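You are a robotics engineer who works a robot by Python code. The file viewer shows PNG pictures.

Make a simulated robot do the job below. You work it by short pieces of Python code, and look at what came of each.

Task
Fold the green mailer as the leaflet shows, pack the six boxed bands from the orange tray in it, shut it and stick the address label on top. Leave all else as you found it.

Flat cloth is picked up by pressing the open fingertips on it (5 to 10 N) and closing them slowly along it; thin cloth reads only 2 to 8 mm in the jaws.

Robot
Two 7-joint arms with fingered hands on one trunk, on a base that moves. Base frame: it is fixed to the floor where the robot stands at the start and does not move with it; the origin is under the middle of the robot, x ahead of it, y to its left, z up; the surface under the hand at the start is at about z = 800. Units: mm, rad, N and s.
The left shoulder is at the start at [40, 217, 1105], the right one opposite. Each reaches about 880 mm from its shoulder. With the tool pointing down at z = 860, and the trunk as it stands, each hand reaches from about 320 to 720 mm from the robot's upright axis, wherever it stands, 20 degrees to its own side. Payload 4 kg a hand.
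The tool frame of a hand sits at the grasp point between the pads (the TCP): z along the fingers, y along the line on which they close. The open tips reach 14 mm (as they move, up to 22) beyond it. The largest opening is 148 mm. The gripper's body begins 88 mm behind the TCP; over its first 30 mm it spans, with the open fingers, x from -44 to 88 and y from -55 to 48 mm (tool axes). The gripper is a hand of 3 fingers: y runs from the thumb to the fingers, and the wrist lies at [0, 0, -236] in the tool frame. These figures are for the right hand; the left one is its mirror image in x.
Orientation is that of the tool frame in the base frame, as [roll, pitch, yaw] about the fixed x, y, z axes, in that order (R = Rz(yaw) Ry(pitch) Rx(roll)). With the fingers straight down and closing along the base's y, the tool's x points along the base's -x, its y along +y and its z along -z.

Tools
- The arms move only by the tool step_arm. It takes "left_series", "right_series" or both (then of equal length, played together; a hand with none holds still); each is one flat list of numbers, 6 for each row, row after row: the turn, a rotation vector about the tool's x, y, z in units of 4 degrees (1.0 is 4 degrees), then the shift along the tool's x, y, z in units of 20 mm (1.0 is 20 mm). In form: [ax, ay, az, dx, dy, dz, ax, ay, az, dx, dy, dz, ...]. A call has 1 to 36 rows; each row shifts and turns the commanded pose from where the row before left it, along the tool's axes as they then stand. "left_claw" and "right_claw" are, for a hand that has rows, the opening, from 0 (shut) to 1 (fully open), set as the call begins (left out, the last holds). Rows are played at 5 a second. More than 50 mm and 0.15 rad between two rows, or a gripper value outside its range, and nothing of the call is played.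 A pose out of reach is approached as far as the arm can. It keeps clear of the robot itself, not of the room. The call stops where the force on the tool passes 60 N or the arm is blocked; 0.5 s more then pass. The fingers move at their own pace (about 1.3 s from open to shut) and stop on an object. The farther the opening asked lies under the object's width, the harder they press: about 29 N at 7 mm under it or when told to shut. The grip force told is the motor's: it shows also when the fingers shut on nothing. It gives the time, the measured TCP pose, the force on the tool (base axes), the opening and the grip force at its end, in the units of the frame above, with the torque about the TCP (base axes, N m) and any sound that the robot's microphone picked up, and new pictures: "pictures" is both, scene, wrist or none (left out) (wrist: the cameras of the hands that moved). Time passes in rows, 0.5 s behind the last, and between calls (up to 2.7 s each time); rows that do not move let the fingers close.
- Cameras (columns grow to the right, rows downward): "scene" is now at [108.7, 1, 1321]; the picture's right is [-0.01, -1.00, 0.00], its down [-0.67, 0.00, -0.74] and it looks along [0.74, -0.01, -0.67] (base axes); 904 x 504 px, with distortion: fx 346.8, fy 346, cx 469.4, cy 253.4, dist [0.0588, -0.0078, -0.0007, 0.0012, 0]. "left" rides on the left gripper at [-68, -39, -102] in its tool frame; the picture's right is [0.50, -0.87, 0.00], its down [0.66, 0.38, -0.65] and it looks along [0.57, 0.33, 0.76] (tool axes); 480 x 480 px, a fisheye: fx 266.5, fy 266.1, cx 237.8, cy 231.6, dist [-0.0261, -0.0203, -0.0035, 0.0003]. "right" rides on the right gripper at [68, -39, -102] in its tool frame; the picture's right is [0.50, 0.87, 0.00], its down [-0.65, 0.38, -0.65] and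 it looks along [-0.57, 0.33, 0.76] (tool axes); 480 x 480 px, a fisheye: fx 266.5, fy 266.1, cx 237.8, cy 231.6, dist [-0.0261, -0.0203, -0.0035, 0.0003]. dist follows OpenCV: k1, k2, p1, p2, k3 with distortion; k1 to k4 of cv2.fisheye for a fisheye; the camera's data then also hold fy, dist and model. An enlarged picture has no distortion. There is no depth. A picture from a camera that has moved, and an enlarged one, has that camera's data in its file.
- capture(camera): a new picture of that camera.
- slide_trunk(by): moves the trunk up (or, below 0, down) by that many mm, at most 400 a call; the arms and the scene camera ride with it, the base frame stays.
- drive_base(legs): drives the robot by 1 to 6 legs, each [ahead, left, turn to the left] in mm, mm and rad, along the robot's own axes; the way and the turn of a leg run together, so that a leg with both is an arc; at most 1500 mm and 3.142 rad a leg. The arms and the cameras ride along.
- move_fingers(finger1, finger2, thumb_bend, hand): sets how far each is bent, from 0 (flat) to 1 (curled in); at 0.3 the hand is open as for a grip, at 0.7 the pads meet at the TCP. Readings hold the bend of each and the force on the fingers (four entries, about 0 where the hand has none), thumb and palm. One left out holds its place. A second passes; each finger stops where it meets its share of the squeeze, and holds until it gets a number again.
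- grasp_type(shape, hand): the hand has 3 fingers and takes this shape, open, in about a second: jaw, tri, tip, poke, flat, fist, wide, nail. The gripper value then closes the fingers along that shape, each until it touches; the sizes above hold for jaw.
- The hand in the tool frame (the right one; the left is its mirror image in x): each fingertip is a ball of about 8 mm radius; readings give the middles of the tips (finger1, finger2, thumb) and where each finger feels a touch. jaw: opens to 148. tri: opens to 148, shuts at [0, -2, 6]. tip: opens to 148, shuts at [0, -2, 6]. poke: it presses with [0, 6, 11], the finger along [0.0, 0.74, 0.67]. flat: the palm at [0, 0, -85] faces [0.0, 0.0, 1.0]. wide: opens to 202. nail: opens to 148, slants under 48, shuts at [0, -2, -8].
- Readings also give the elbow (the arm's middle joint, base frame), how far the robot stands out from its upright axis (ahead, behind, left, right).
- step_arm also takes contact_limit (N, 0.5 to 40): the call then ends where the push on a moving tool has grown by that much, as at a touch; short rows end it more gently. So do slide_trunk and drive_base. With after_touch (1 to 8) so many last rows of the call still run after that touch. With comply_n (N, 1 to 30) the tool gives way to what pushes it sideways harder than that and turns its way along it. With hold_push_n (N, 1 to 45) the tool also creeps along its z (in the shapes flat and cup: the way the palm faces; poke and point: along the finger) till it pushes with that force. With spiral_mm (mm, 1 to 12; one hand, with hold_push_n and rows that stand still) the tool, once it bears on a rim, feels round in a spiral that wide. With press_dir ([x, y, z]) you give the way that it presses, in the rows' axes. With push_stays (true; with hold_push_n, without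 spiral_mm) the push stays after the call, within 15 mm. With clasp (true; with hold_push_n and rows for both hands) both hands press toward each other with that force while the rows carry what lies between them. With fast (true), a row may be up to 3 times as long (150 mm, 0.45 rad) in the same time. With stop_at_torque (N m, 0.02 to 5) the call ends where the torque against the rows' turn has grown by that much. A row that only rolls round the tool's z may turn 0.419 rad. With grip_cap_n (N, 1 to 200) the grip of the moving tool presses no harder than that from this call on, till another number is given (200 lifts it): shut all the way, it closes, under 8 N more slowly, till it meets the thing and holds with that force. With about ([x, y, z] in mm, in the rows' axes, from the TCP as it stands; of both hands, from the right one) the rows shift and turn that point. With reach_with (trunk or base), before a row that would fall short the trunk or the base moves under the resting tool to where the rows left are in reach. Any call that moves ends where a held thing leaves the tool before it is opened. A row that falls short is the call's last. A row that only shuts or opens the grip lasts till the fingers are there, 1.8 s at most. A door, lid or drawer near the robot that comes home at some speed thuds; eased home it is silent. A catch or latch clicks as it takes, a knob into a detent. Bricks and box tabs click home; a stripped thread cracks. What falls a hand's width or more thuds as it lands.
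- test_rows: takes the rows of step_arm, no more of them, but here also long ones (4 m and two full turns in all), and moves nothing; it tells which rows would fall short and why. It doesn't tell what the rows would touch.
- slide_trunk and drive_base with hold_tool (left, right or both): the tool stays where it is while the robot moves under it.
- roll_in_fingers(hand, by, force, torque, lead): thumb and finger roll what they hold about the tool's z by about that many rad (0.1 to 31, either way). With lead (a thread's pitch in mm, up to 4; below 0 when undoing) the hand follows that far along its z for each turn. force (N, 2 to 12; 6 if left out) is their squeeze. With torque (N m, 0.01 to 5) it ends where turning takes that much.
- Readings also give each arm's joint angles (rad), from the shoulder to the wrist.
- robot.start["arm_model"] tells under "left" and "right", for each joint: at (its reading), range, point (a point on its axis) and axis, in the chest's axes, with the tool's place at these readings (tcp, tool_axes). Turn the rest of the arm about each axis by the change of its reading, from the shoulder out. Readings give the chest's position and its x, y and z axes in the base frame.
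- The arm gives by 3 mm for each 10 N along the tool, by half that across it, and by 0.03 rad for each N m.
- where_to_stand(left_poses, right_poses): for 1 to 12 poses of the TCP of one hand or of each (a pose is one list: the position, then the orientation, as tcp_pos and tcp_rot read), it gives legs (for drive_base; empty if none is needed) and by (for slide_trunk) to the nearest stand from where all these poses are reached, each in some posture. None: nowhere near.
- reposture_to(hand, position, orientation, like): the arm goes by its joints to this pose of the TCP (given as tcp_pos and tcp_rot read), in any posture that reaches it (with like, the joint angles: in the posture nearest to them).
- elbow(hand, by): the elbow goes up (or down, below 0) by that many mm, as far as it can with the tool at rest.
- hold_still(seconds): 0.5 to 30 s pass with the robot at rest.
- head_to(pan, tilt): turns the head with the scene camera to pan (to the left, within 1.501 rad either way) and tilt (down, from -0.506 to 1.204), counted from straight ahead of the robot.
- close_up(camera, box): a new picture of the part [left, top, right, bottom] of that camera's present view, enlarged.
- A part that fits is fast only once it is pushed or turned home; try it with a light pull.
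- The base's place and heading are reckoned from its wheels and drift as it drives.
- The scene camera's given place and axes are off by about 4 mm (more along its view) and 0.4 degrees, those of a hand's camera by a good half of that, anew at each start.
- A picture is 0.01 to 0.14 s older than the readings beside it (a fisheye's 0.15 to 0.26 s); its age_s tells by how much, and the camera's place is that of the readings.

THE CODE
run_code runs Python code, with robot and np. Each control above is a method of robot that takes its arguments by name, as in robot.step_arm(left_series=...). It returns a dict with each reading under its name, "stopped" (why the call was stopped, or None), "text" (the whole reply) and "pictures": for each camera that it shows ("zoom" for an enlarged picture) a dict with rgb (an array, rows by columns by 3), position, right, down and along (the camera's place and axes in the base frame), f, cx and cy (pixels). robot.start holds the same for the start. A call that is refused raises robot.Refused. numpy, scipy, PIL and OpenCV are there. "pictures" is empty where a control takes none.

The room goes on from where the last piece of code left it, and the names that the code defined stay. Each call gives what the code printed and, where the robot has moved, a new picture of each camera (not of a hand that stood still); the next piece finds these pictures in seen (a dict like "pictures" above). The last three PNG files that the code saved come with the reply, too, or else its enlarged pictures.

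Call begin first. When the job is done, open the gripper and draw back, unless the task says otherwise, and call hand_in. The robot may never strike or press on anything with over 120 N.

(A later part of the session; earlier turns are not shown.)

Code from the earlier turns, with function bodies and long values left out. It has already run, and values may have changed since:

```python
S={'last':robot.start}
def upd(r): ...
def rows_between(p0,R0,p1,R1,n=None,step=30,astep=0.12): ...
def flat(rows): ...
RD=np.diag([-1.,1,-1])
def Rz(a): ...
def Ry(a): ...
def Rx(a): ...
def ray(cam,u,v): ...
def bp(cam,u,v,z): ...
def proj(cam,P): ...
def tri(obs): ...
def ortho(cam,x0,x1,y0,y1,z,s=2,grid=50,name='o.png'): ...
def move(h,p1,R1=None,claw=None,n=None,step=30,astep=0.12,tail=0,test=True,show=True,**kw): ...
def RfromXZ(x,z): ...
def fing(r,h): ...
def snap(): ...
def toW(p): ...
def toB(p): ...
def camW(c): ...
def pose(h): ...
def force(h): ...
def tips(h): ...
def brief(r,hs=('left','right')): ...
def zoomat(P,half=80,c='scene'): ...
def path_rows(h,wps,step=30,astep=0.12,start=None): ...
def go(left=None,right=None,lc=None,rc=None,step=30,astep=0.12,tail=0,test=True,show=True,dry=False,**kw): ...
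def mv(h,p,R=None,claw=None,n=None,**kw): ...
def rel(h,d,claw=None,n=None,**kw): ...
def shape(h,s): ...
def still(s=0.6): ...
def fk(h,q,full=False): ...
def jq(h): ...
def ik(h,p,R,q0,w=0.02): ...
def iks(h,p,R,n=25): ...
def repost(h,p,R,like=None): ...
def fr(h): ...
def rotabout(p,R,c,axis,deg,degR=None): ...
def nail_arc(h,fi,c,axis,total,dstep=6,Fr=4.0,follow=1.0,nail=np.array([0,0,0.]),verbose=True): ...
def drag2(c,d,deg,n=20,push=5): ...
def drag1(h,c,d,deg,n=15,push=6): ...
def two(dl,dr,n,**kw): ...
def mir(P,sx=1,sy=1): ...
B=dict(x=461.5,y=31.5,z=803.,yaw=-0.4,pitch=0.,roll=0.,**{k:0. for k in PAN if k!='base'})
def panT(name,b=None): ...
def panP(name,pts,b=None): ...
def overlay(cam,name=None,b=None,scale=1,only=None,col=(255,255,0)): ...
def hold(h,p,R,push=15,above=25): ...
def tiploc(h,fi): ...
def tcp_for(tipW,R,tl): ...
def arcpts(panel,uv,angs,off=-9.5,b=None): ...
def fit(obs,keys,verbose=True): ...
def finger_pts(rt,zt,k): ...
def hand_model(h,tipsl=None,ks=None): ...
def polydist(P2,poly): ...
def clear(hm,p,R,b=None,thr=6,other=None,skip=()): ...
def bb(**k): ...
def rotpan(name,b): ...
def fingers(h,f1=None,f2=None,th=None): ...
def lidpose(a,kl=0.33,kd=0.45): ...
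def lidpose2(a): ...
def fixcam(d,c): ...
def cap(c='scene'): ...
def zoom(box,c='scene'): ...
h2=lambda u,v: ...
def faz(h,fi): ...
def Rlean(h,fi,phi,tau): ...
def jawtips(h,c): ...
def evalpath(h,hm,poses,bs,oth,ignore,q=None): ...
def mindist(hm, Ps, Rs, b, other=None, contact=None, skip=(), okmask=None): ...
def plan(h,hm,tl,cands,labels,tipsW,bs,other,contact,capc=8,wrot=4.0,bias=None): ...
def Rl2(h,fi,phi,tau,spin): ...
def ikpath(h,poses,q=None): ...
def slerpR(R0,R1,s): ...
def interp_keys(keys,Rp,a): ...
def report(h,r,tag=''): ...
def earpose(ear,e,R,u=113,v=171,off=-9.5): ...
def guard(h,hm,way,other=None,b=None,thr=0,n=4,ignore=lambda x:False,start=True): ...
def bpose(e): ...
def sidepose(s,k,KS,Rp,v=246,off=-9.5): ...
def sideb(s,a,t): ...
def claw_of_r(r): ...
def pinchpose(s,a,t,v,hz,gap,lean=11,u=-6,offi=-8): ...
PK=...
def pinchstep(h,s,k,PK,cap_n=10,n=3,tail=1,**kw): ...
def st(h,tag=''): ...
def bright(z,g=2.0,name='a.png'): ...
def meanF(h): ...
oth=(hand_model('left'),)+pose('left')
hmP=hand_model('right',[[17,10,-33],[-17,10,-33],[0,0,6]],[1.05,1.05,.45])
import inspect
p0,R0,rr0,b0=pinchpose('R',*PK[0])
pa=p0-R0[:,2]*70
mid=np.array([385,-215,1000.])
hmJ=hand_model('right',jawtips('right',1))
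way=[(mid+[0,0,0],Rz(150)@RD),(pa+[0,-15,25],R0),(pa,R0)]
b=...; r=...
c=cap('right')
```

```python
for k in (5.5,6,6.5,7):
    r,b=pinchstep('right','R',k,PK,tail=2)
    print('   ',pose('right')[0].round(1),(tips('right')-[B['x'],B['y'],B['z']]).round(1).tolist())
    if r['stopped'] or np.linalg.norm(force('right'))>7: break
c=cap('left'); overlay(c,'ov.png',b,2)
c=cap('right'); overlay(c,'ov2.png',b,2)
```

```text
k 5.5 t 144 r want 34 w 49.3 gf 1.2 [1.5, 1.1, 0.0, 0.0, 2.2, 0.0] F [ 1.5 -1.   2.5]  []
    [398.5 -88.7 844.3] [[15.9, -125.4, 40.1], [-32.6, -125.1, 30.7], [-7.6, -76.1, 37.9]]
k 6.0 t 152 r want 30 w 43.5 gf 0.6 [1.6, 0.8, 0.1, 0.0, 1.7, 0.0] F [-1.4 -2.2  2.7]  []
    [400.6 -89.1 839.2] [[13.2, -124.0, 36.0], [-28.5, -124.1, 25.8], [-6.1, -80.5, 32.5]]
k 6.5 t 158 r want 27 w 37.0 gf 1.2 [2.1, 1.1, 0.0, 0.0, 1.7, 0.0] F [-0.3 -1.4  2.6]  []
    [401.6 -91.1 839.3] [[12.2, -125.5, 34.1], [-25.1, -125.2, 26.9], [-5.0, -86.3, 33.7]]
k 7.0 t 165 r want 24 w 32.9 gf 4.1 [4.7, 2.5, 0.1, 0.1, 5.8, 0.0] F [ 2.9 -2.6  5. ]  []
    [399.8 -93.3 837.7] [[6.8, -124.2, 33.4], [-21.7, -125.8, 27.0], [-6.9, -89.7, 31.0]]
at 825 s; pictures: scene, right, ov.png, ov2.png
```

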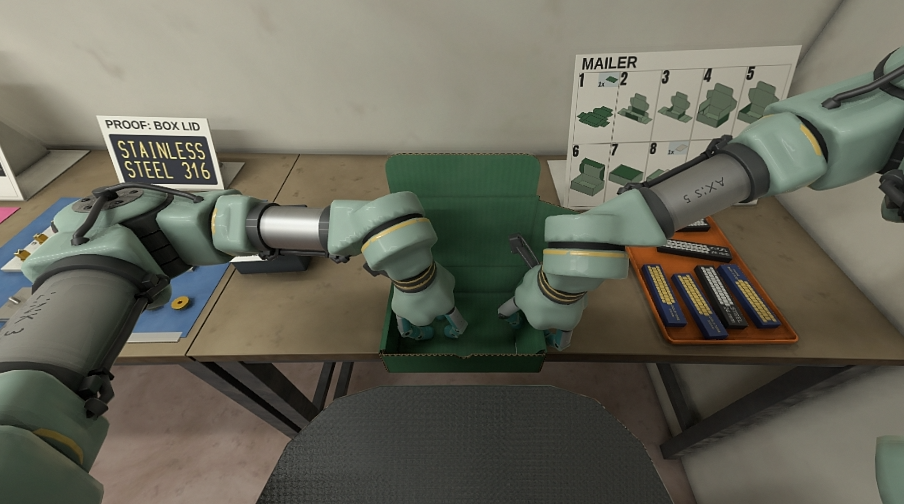

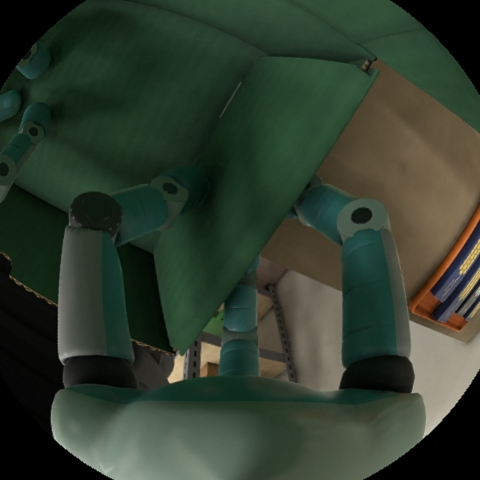

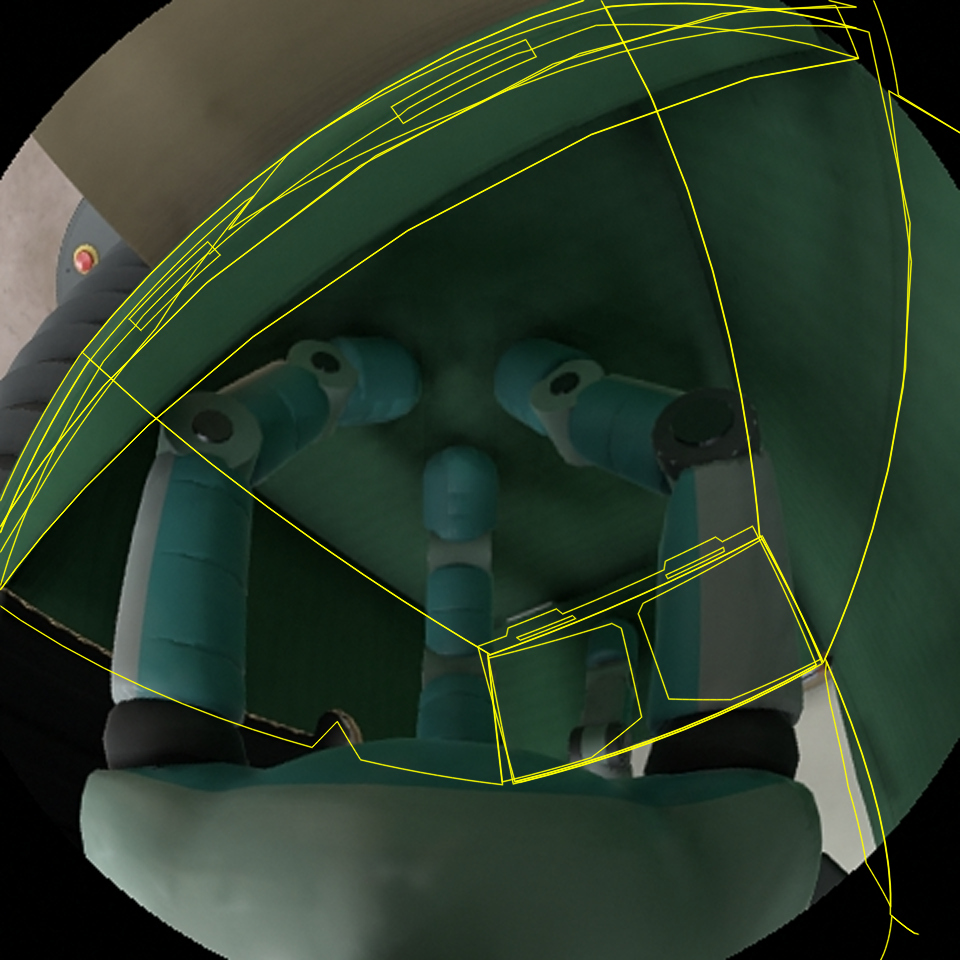

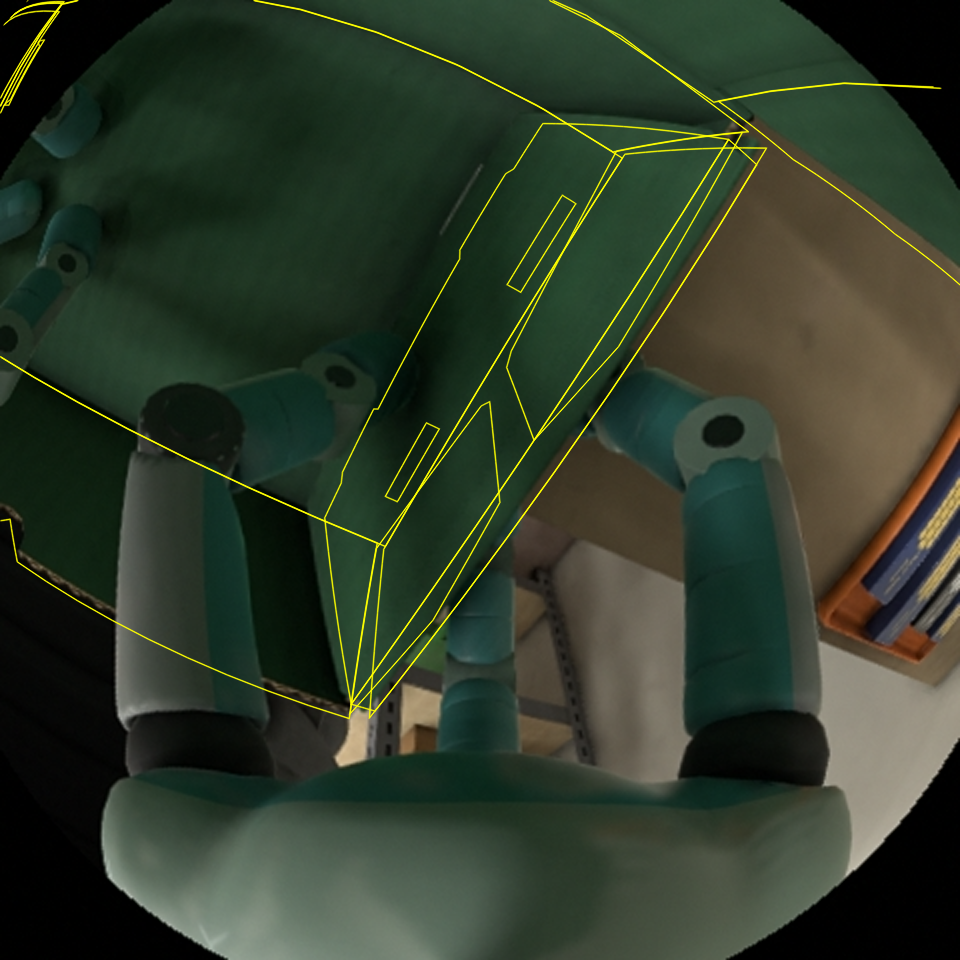

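```python
def rollstep(h,deg,claw,capn,gain=(0.1,0.15,0.3),tail=2,d=(0,0,0)):
    p,R=pose(h); T=tips(h); c=(T[0]+T[1])/2; F=meanF(h)
    p2,R2=rotabout(p,R,c,Rz(B['yaw'])[:,0],deg)
    p2=p2+np.clip(F*np.array(gain),-1.5,1.5)+np.array(d)
    kw={h:[(p2,R2,1)]}
    if claw is not None: kw[h[0]+'c']=claw
    r=go(**kw,tail=tail,show=False,grip_cap_n=capn)
    st(h,'roll %.0f'%np.degrees(np.arcsin(-pose(h)[1][2,1])))
    print('     ',(tips(h)-[B['x'],B['y'],B['z']]).round(1).tolist())
    return r
r=rollstep('right',3,0.12,12)
for i in range(3):
    r=rollstep('right',3,None,12)
    if r['stopped']: break
c=cap('left'); bright(c,'l.png') if False else None
```

```text
roll 6 p [399.4 -94.7 837.7] w 30.6 gf 12.1 [8.4, 6.2, 0.0, 0.1, 11.9, 0.1] F [ 2.4 -2.4  1.2]  []
      [[5.1, -124.3, 32.9], [-20.7, -124.6, 26.8], [-6.6, -90.8, 30.6]]
roll 9 p [400.9 -96.  837.7] w 29.8 gf 12.1 [8.4, 5.5, 0.0, 0.1, 10.4, 0.0] F [ 1.1 -1.6  0. ]  []
      [[6.9, -125.3, 32.4], [-19.3, -125.5, 26.4], [-5.0, -92.0, 32.0]]
roll 12 p [400.5 -96.4 837.9] w 29.6 gf 12.0 [8.0, 6.5, 0.0, 0.0, 10.9, 0.0] F [-0.8 -1.5 -0. ]  []
      [[6.2, -124.9, 32.4], [-19.7, -125.4, 26.2], [-6.3, -91.7, 35.2]]
roll 14 p [401.3 -95.9 837.2] w 29.7 gf 12.0 [7.9, 7.3, 0.0, 0.0, 11.4, 0.0] F [ 0.1 -1.6 -0.2]  []
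      [[7.0, -124.2, 31.3], [-19.0, -124.5, 25.2], [-4.4, -92.1, 35.3]]
at 829 s; pictures: scene, right
```

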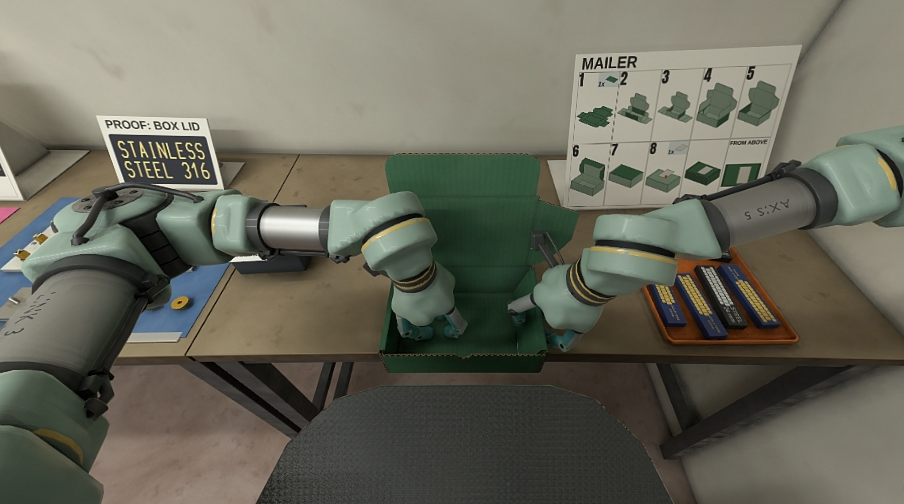

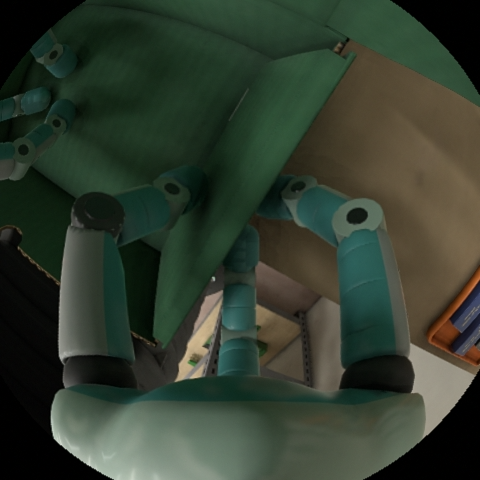

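```python
r=rollstep('right',3,0.05,15,tail=3)
for i in range(4):
    r=rollstep('right',2.5,None,[16,18,20,20][i],tail=3)
    if r['stopped'] or r['right_grip_width']<21: break
```

```text
roll 17 p [400.1 -98.7 837.6] w 29.7 gf 15.1 [9.2, 9.6, 0.0, 0.0, 14.2, 0.0] F [ 0.4 -2.1  0. ]  []
      [[5.8, -126.8, 31.4], [-20.2, -126.8, 25.3], [-6.2, -94.8, 37.5]]
roll 19 p [399.9 -98.2 837.5] w 29.6 gf 15.8 [10.5, 9.6, 0.0, 0.0, 15.3, 0.1] F [ 0.5 -2.2 -0.1]  []
      [[4.7, -125.9, 30.4], [-20.3, -125.9, 24.9], [-6.3, -94.5, 38.4]]
roll 22 p [400.2 -99.3 837.8] w 30.1 gf 17.9 [10.0, 11.9, 0.0, 0.1, 16.8, 0.0] F [ 0.2 -2.7  0.4]  []
      [[5.1, -126.9, 30.5], [-19.9, -126.3, 26.6], [-7.0, -96.1, 39.0]]
roll 24 p [401.6 -99.9 838.7] w 29.0 gf 20.0 [12.7, 12.0, 0.1, 0.1, 19.5, 0.1] F [ 0.4 -4.1  0. ]  []
      [[3.5, -126.9, 32.8], [-17.1, -125.8, 28.8], [-4.5, -97.7, 40.5]]
roll 27 p [ 401.8 -100.4  838.3] w 28.4 gf 19.6 [10.9, 12.0, 0.0, 0.0, 20.6, 0.1] F [-0.2 -1.3 -0.1]  []
      [[3.2, -125.6, 32.4], [-15.4, -126.6, 28.3], [-4.4, -98.4, 41.1]]
at 834 s; pictures: scene, right
```

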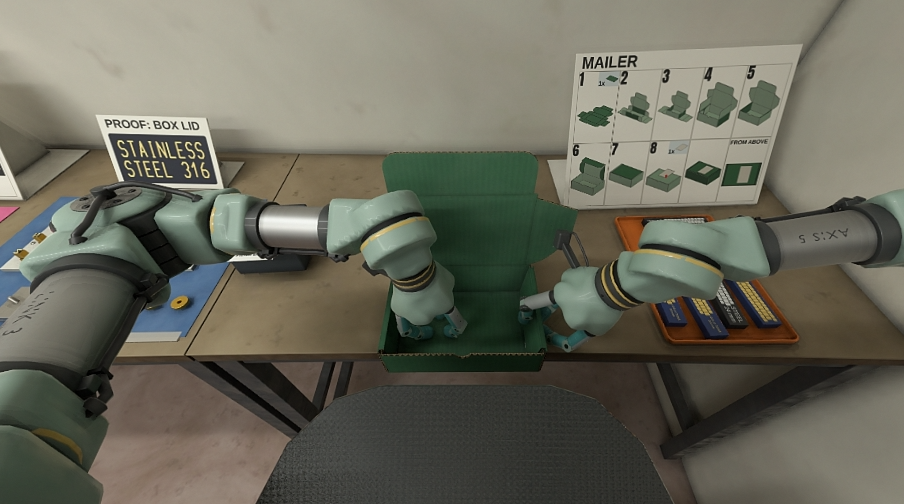

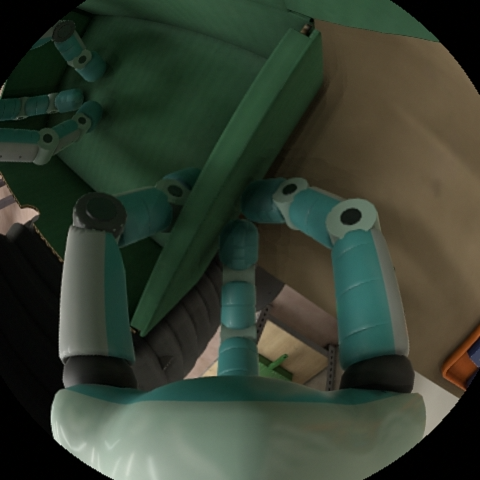

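```python
print(meanF('left'),pose('left')[0])
z1=zoomat(panP('base',[-39.5,-100,5]),45,'left')
z2=zoomat(panP('base',[0,-105,30]),100,'scene')
z3=zoomat(panP('base',[39.5,-100,5]),45,'right')
```

```text
[ 0.08  1.27 14.16] [404.63  61.47 821.1 ]
at 834 s; pictures: 872_zoom.png, 874_zoom.png, 876_zoom.png
```

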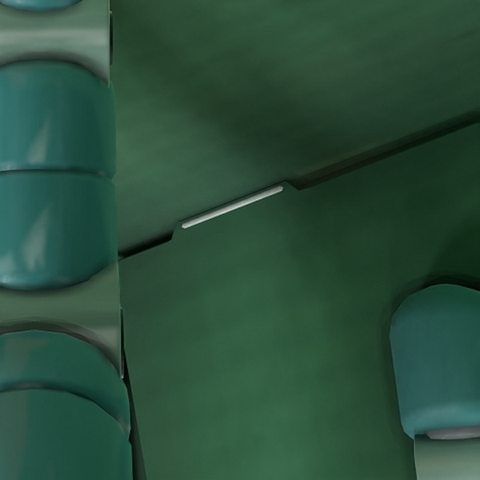

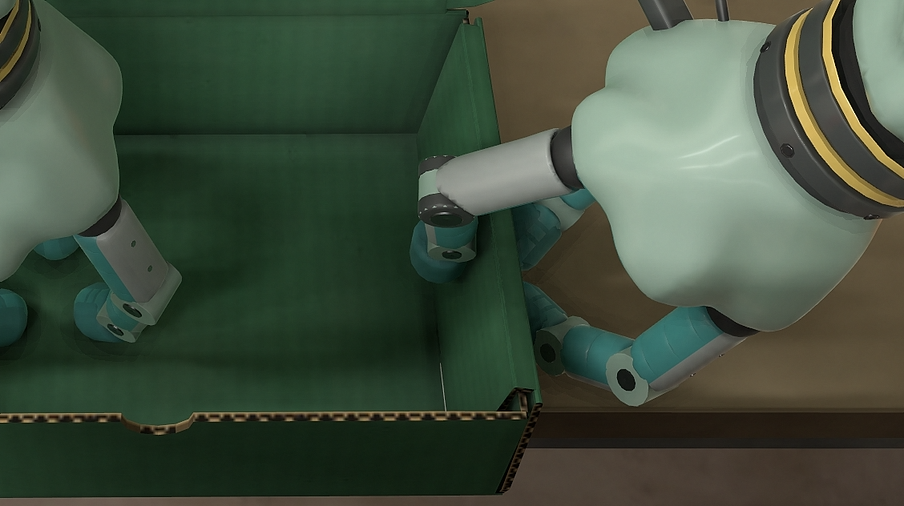

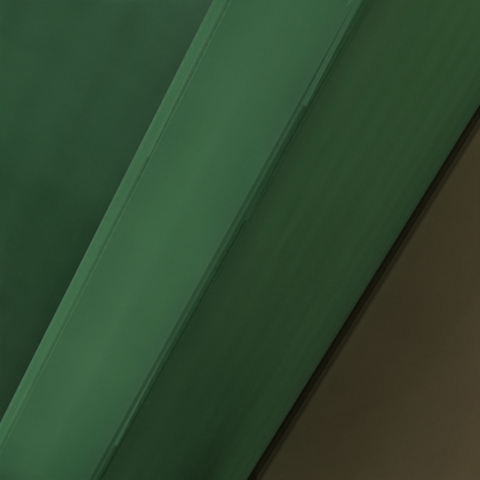

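```python
p,R,rr,b=pinchpose('R',89,160,251,19,1.5)
print(p,rr,claw_of_r(rr),R[:,2]); hm=hand_model('right',jawtips('right',claw_of_r(rr)))
print(clear(hm,p,R,b,thr=6,other=oth))
pc,Rc=pose('right')
# open a little and roll back
p1,R1,rr1,b1=pinchpose('R',89,157,243,30,1.5)
r=go(right=[(pc+[0,2,0],Rc,3)],rc=0.27,tail=2,show=False,grip_cap_n=10); st('right','eased')
r=go(right=[(p1,R1,8)],tail=1,show=False); st('right','rolled back')
print('     ',(tips('right')-[B['x'],B['y'],B['z']]).round(1).tolist())
r=go(right=[(p,R,6)],tail=2,show=False,contact_limit=6); st('right','lower')
print('     ',(tips('right')-[B['x'],B['y'],B['z']]).round(1).tolist())
```

```text
[400.36 -91.33 828.49] 29.42847404918658 0.29267274422034073 [ 0.19  0.05 -0.98]
[('inR', 'f2d', -2), ('feR', 'f1d', 0), ('beR', 'f0d', 0), ('outR', 'f1d', 0), ('outR', 'f0d', 0), ('outR', 'f1m', 6)]
eased p [398.5 -98.2 840.6] w 36.0 gf 0.1 [0.0, 2.5, 0.0, 0.0, 0.0, 0.0] F [-0.  -2.1  1.2]  []
rolled back p [401.4 -92.1 839.1] w 35.9 gf 0.1 [4.3, 2.5, 0.0, 0.1, 0.0, 0.0] F [-1.6 -7.6 -0.1]  []
      [[8.1, -123.2, 35.5], [-22.1, -124.0, 29.9], [-4.3, -88.8, 30.8]]
lower p [400.7 -93.8 834. ] w 35.4 gf 0.1 [4.4, 0.9, 0.0, 0.0, 0.0, 0.0] F [-0.9 -5.7  0.2] stopped in row 6 (right hand): the force on the tool changed by as much as was asked; the commanded pose now lies on the row's line, as far along as the tool got []
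      [[7.9, -122.6, 32.0], [-20.8, -122.8, 26.8], [-4.9, -90.4, 26.3]]
at 840 s; pictures: scene, right
```

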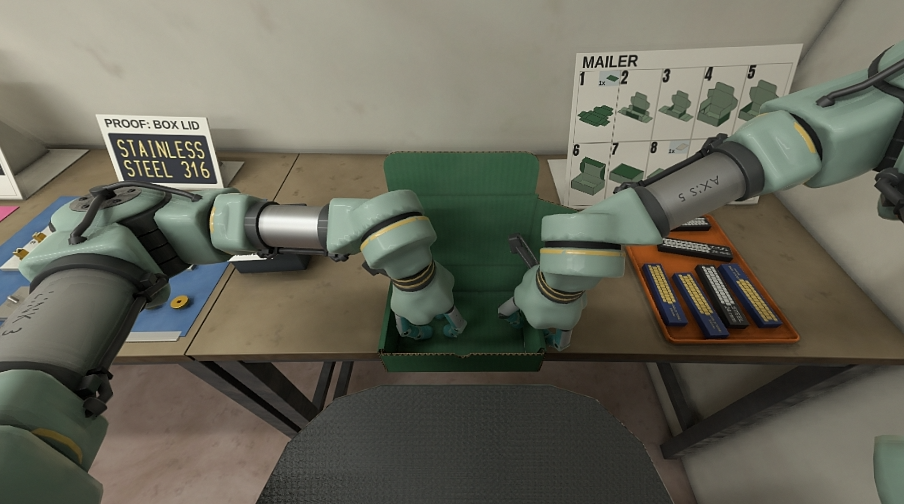

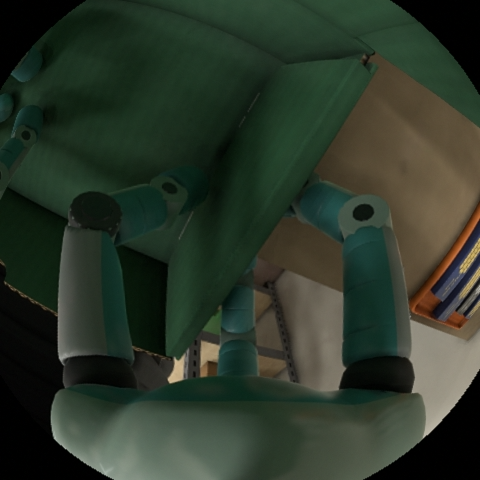

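```python
pc,Rc=pose('right')
r=go(right=[(pc+[0,-2.5,0],Rc,1),(pc+[0,-2.5,-9],Rc,4)],rc=0.32,tail=3,show=False); st('right','lower')
print('     ',(tips('right')-[B['x'],B['y'],B['z']]).round(1).tolist())
pc,Rc=pose('right')
r=go(right=[(pc+[0,-2,0],Rc,4)],rc=0.05,tail=4,show=False,grip_cap_n=14); st('right','squeeze')
print('     ',(tips('right')-[B['x'],B['y'],B['z']]).round(1).tolist())
```

```text
lower p [401.6 -94.8 825.2] w 47.9 gf 0.0 [0.0, 0.1, 0.0, 0.0, 0.0, 0.0] F [ 0.2  0.  -0.2]  []
      [[23.0, -132.3, 21.9], [-32.6, -132.6, 11.2], [-5.1, -85.2, 18.0]]
squeeze p [400.7 -98.6 824.8] w 18.1 gf 13.5 [6.8, 5.8, 0.0, 0.1, 13.6, 0.0] F [0.3 1.  0.3]  []
      [[0.8, -123.5, 19.9], [-14.4, -123.5, 17.9], [-6.5, -103.8, 17.5]]
at 845 s; pictures: scene, right
```

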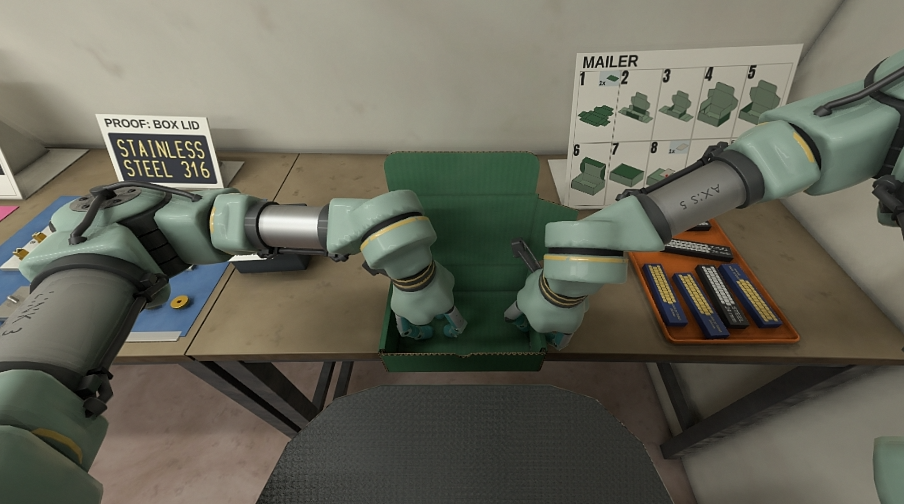

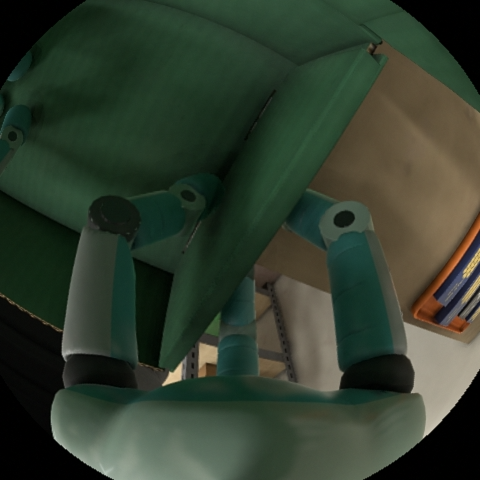

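```python
print(S['last']['text'][-600:])
for i in range(3):
    r=rollstep('right',-2,None,14,gain=(0.1,0.15,0),d=(0,0,-1.5))
    if r['stopped'] or 'click' in r['text']: break
z1=zoomat(panP('base',[-39.5,-108,5]),45,'left')
z3=zoomat(panP('base',[39.5,-108,5]),45,'right')
```

```text
gertips: [[7.1, 3.5, 3.4], [-8.2, 3.6, 2.4], [-0.7, -16.1, 5.0]]
right_touch: [[5.4, -2.5, 2.8], [-7.6, -0.7, 3.0], [-0.1, -11.2, 5.8]]
right_joint angles: [1.813, 0.499, -2.121, 2.351, -2.327, 1.351, -0.021]
right_elbow: [443.5, -418.3, 1181.2]
right joints allow a turn about the tool's z of: [3.665, -3.316]
trunk travel left (down, up): [-290.0, 216.0]
robot x, y, heading: [116.2, -14.3, -0.101]
stands out: [451.0, 276.0, 419.0, 443.0]
chest position: [122.9, -12.0, 1117.5]
chest axes: [[0.9944, -0.1058, -0.0035], [0.1058, 0.9944, -0.0001], [0.0035, -0.0003, 1.0]]
head pan, tilt: [0.0, 0.85]
roll -0 p [400.5 -98.2 824.8] w 18.0 gf 14.2 [7.8, 6.8, 0.1, 0.0, 14.2, 0.0] F [ 1.1 -0.1  2.6]  []
      [[0.1, -123.4, 19.9], [-14.6, -123.3, 18.1], [-6.7, -103.6, 16.9]]
roll -2 p [400.7 -97.1 825.1] w 17.8 gf 14.1 [9.1, 7.8, 0.0, 0.1, 14.9, 0.0] F [ 0.9 -1.4  6.7]  []
      [[0.2, -122.4, 20.4], [-14.4, -122.3, 18.5], [-6.5, -102.7, 16.7]]
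roll -4 p [401.9 -95.2 823.3] w 19.0 gf 14.3 [9.7, 8.6, 0.1, 0.1, 13.1, 0.0] F [-0.8  1.   7.7]  ['heard: click, click']
      [[0.3, -121.5, 20.8], [-11.7, -121.9, 19.0], [-4.7, -102.0, 15.8]]
at 848 s; pictures: scene, right, 896_zoom.png, 898_zoom.png
```

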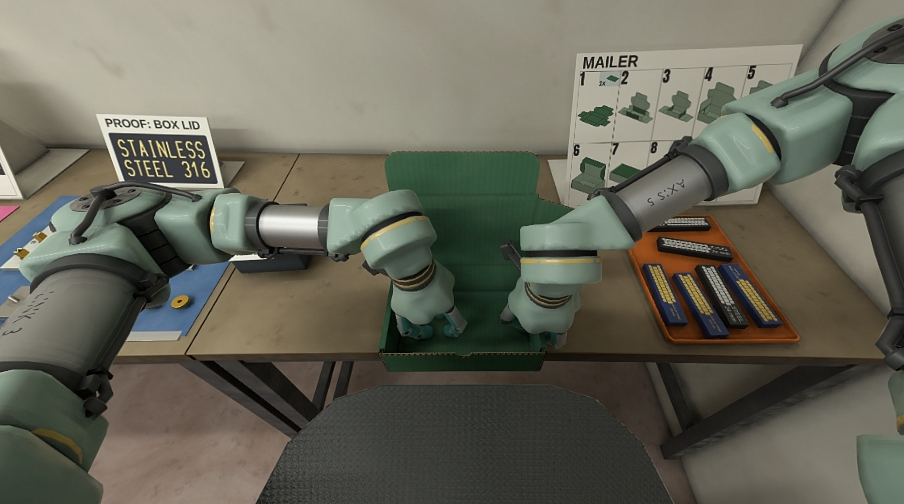

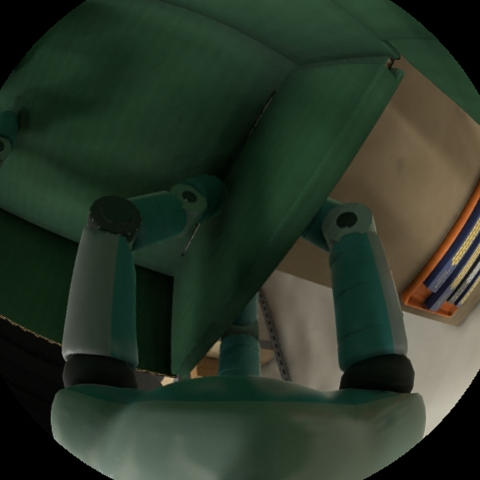

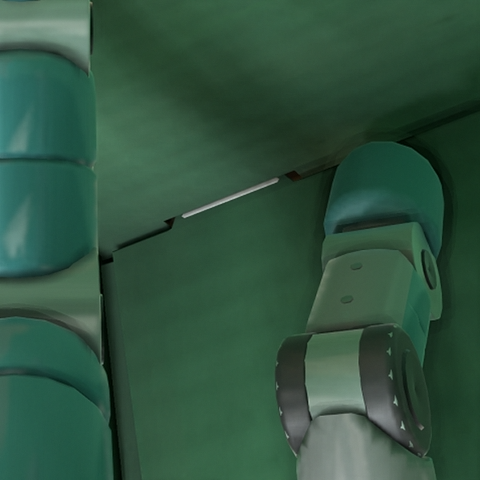

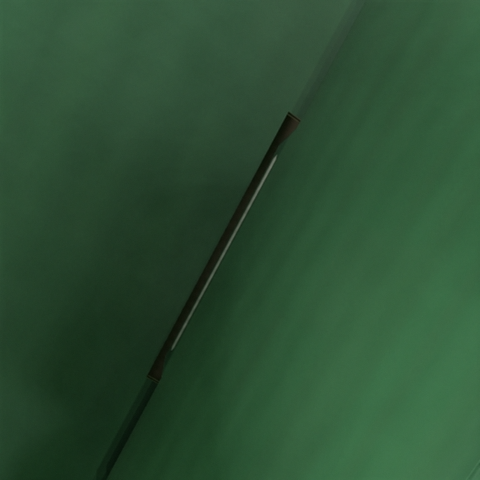

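```python
still(5); st('right','held')
pc,Rc=pose('right')
r=go(right=[(pc+[0,-0.5,1.5],Rc,1)],rc=0.3,tail=4,show=False,grip_cap_n=200); st('right','open')
r=go(right=[(pc+[-2,-1,40],Rc),(pc+[-4,-5,95],Rc)],step=15,tail=1,show=False); st('right','up')
B.update({'outR':90,'stR':88,'inR':92,'feR':89,'beR':89})
Rs=Ry(-11)@Rx(-18)@Rz(180)@RD
hmJ=hand_model('right',jawtips('right',1))
tl=jawtips('right',1)[2]
ps=tcp_for(panP('base',[0,-109.5,95]),Rs,tl)
print(ps,clear(hmJ,ps+[0,0,-13],Rs,B,thr=12,other=oth))
guard('right',hmJ,[(ps+[0,0,20],Rs),(ps,Rs)],other=oth,thr=2)
r=go(right=[(ps+[0,0,20],Rs),(ps,Rs)],rc=1,step=15,tail=4); 
print((tips('right')-[B['x'],B['y'],B['z']]).round(1).tolist())
c=cap('scene'); overlay(c,'ov.png',B,2)
z=zoomat(panP('base',[0,-105,50]),80,'scene')
```

```text
held p [401.7 -95.6 823.3] w 19.5 gf 14.2 [9.3, 9.0, 0.1, 0.0, 14.7, 0.0] F [0.1 1.2 7.1]  []
open p [400.1 -96.6 821.9] w 43.5 gf 0.1 [0.0, 0.0, 0.0, 0.0, 0.0, 0.0] F [0.1 0.  0.5]  ['heard: click, click']
up p [ 396.7 -101.6  918.4] w 43.5 gf 0.1 [0.0, 0.1, 0.0, 0.1, 0.1, 0.0] F [-0.3 -0.3 -0.7]  []
[ 401.58 -164.13  928.28] [('stR', 'f2d', 0), ('inR', 'f2d', 1), ('outR', 'f2d', 4), ('lid', 'cam', 10), ('dustR', 'cam', 10), ('tuck', 'cam', 11)]
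t 858.6 stopped: None
  R p [ 403.1 -162.3  929.1] z [ 0.18 -0.31 -0.93] y [-0.06 -0.95  0.31] F [-0.7 -0.3  0.1] w 147.4 gf 0.1 ff [0.0, 0.0, 0.1, 0.0, 0.1, 0.1]
   >> left_touch: [[-16.0, 6.8, 14.5], -, -]
[[63.7, -224.5, 147.3], [-75.2, -224.4, 119.8], [1.3, -108.0, 95.0]]
at 859 s; pictures: scene, right, ov.png
```

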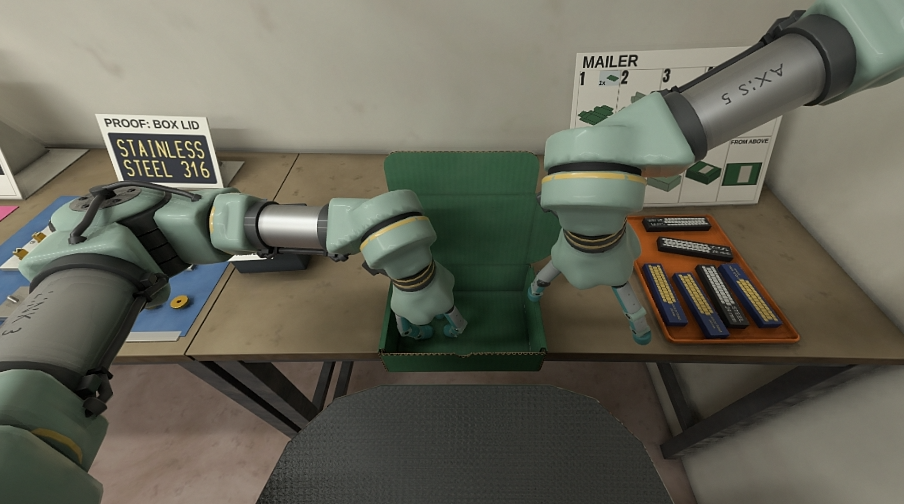

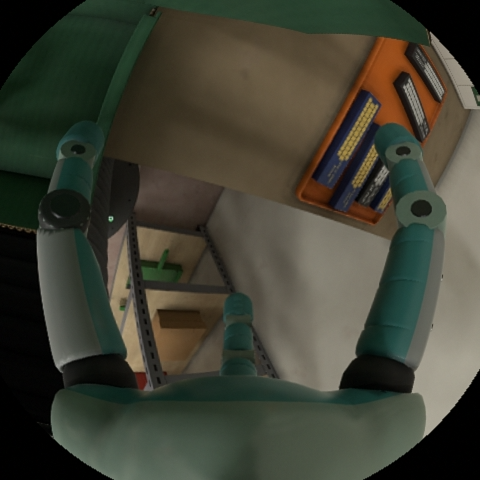

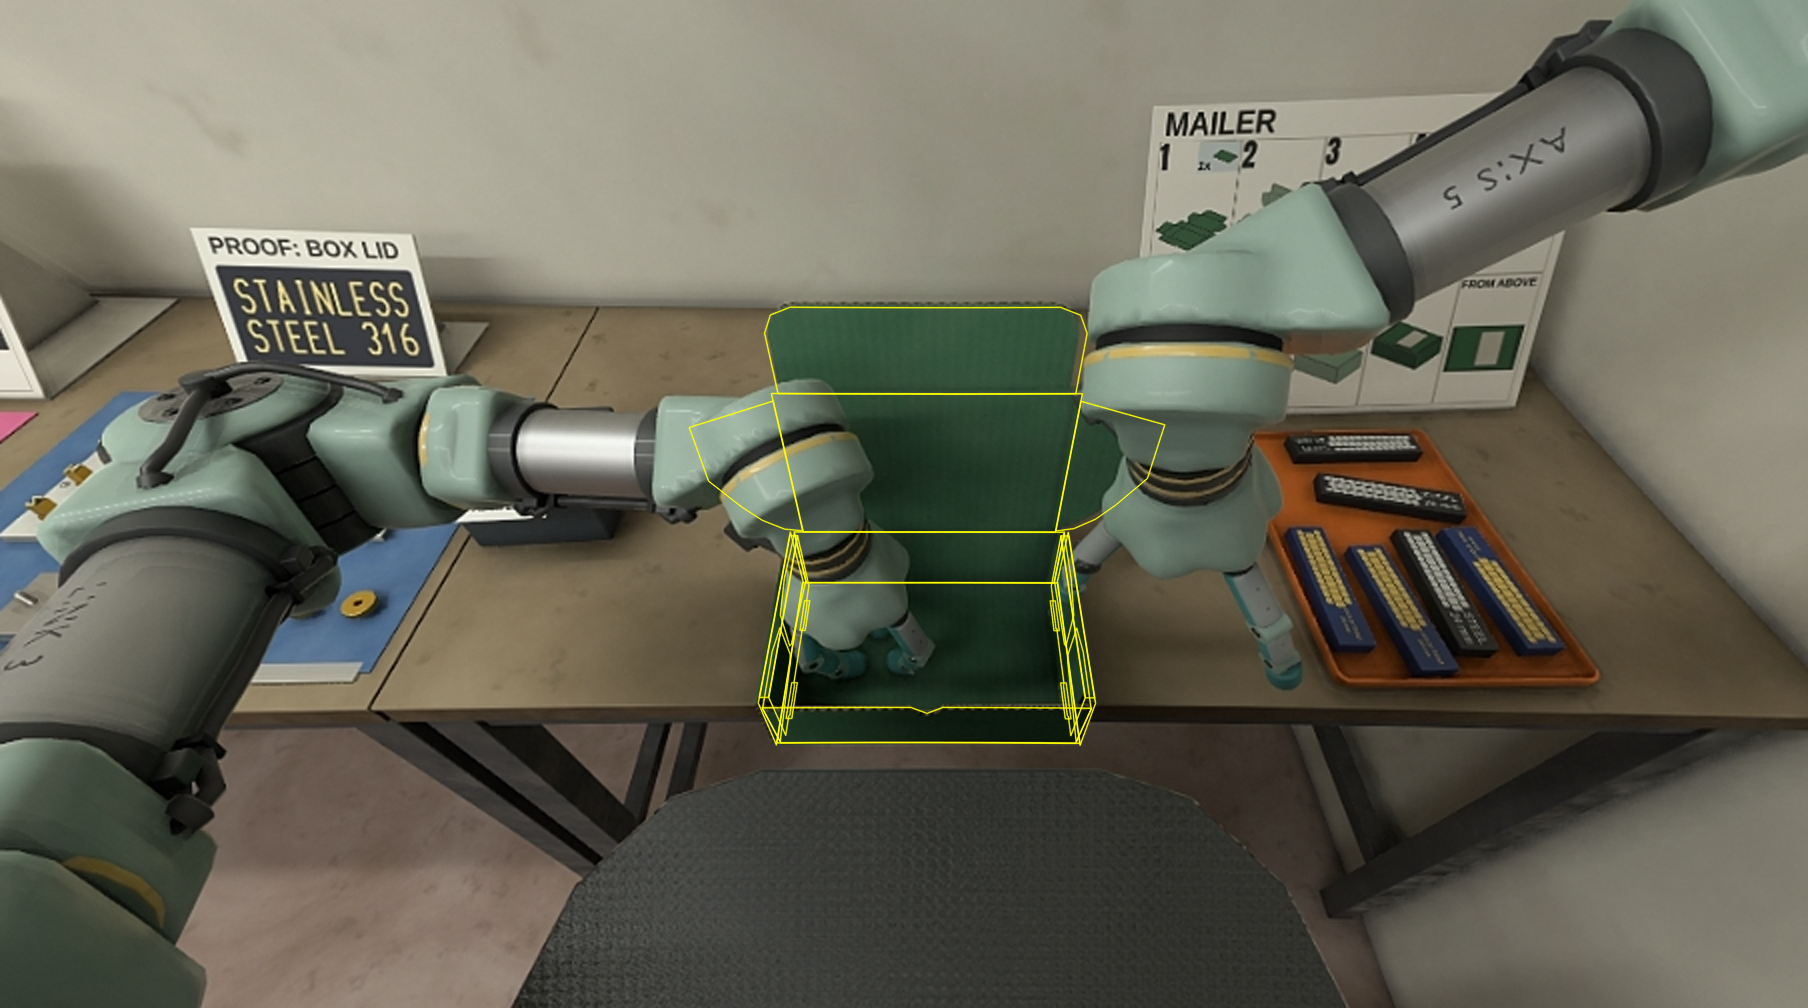

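```python
z1=zoomat(panP('base',[-39.5,-108,5]),40,'left')
z2=zoomat(panP('base',[0,-105,50]),80,'scene')
z3=zoomat(panP('base',[39.5,-108,20]),60,'right')
for q in ([-73,-116.2,72],[73,-116.2,72]): print(proj(z2,panP('base',q)))
```

```text
[[549.6  464.98]]
[[477.36  -0.43]]
at 859 s; pictures: 912_zoom.png, 914_zoom.png, 916_zoom.png
```

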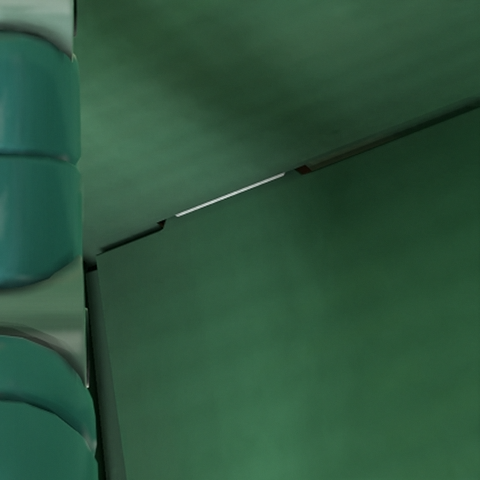

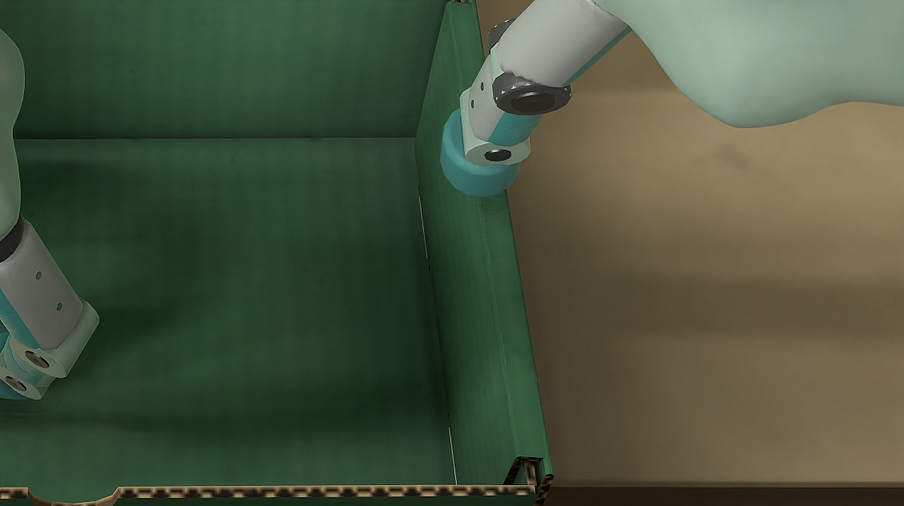

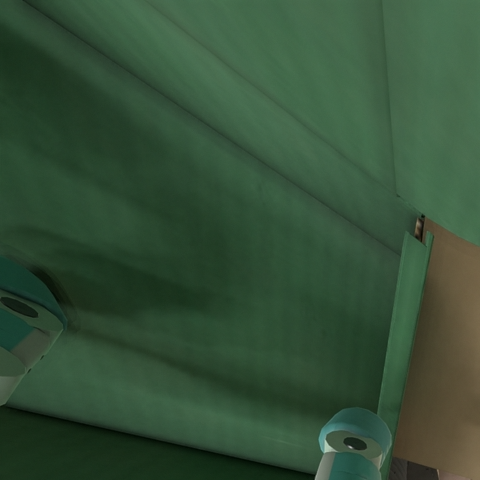

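```python
ps=tcp_for(panP('base',[0,-109.5,78]),Rs,tl)
r=go(right=[(ps+[0,0,10],Rs,1),(ps,Rs,8)],contact_limit=4,show=False); st('right','touch'); print((tips('right')[2]-[B['x'],B['y'],B['z']]).round(1))
for i in range(5):
    pc,Rc=pose('right')
    F=meanF('right')
    if F[2]>11: break
    r=upd(robot.step_arm(right_series=list(np.r_[0,0,0,(Rc.T@np.array([0,0,-1.2]))/20])+[0]*12)); st('right','press'); print((tips('right')[2]-[B['x'],B['y'],B['z']]).round(1))
z1=zoomat(panP('base',[-39.5,-108,5]),40,'left')
z2=zoomat(panP('base',[0,-105,50]),80,'scene')
```

```text
touch p [ 403.7 -164.7  911.1] w 146.5 gf 0.0 [0.0, 0.0, 0.0, 0.1, 3.8, 0.0] F [ 0.1 -0.9  3.9]  []
[   2.  -110.2   77.6]
press p [ 403.6 -164.8  911.3] w 147.6 gf 0.0 [0.0, 0.0, 0.1, 0.0, 5.1, 0.1] F [ 0.3 -0.6  4.1]  []
[   2.  -110.2   78. ]
press p [ 402.8 -164.9  909.5] w 147.6 gf 0.0 [0.1, 0.0, 0.1, 0.0, 8.1, 0.0] F [ 0.2 -0.   7. ]  []
[   1.2 -110.    77.1]
press p [ 403.3 -164.8  909.4] w 147.6 gf 0.0 [0.0, 0.0, 0.1, 0.1, 8.2, 0.0] F [-0.9 -0.4  8.1]  []
[   1.6 -109.9   76.9]
press p [ 403.1 -165.2  909.7] w 147.6 gf 0.1 [0.0, 0.0, 0.0, 0.0, 10.2, 0.1] F [ 0.1 -0.6  9.7]  []
[   1.3 -110.2   77.6]
press p [ 404.8 -163.5  907.9] w 146.8 gf 0.1 [0.0, 0.1, 0.1, 0.0, 11.4, 0.0] F [-0.7 -0.8 11.1]  []
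[   2.8 -108.4   76.1]
at 866 s; pictures: scene, right, 925_zoom.png, 927_zoom.png
```

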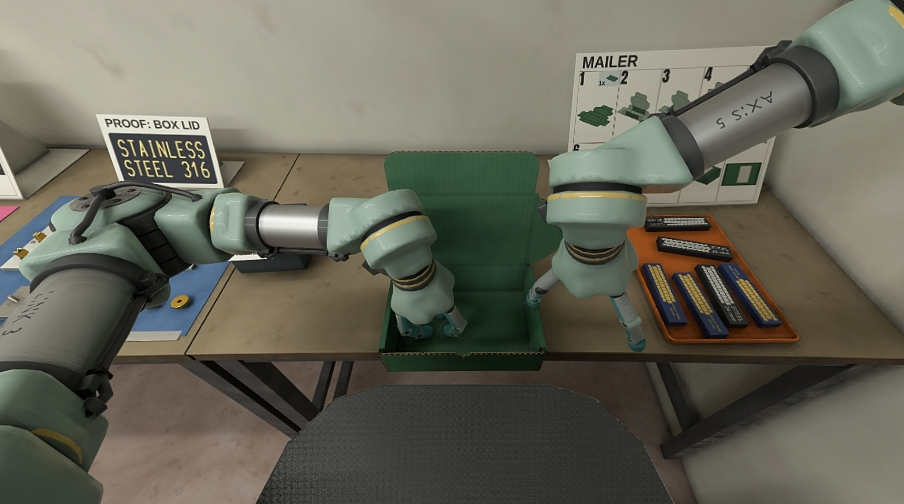

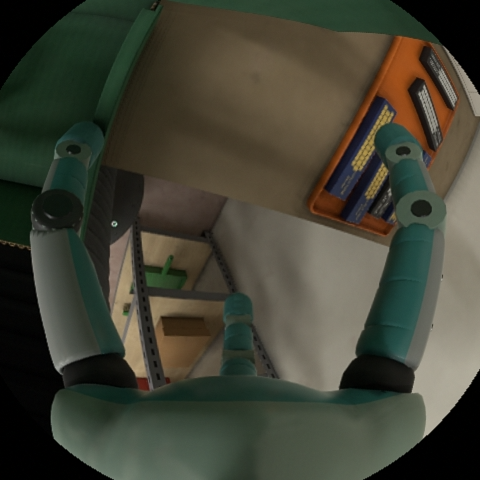

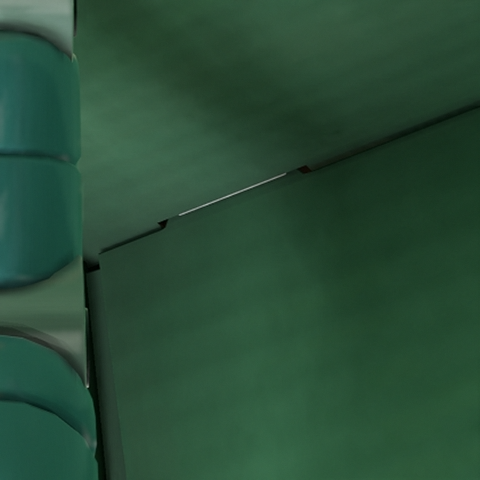

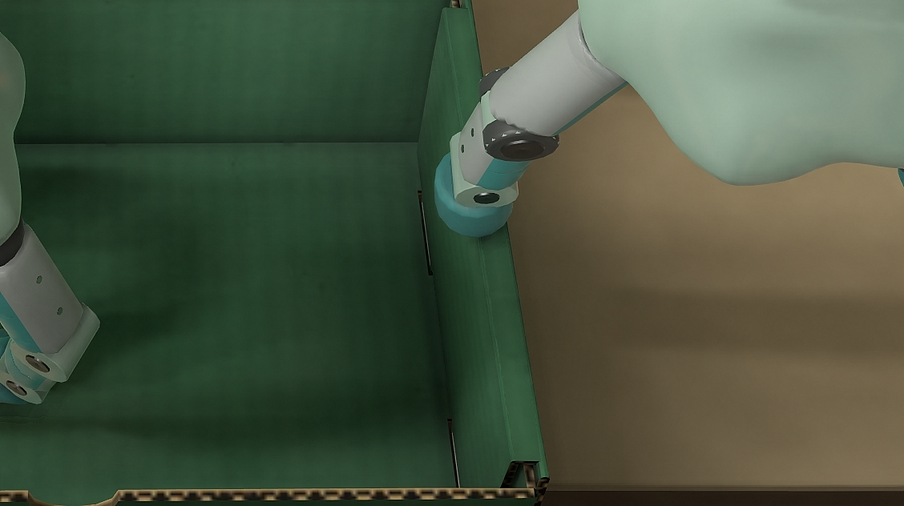

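```python
pc,Rc=pose('right')
r=upd(robot.step_arm(right_series=list(np.r_[0,0,0,(Rc.T@np.array([0,0,-1.2]))/20])+[0]*12)); st('right','press')
still(25); st('right','held')
pc,Rc=pose('right')
r=go(right=[(pc+[0,0,8],Rc,4),(pc+[-5,-10,50],Rc)],tail=2,show=False); st('right','up')
z1=zoomat(panP('base',[-39.5,-108,5]),40,'left')
z2=zoomat(panP('base',[0,-105,50]),80,'scene')
```

```text
press p [ 404.9 -163.1  907.6] w 147.7 gf 0.1 [0.1, 0.0, 0.1, 0.0, 13.3, 0.0] F [-0.8 -0.9 13. ]  []
held p [ 403.1 -164.3  907.5] w 146.8 gf 0.0 [0.1, 0.1, 0.0, 0.0, 12.0, 0.0] F [-0.9 -0.1 12.3]  []
up p [ 397.5 -174.3  952.2] w 146.8 gf 0.1 [0.0, 0.1, 0.0, 0.0, 0.0, 0.0] F [-0.4 -0.1  0.3]  []
at 894 s; pictures: scene, right, 934_zoom.png, 936_zoom.png
```

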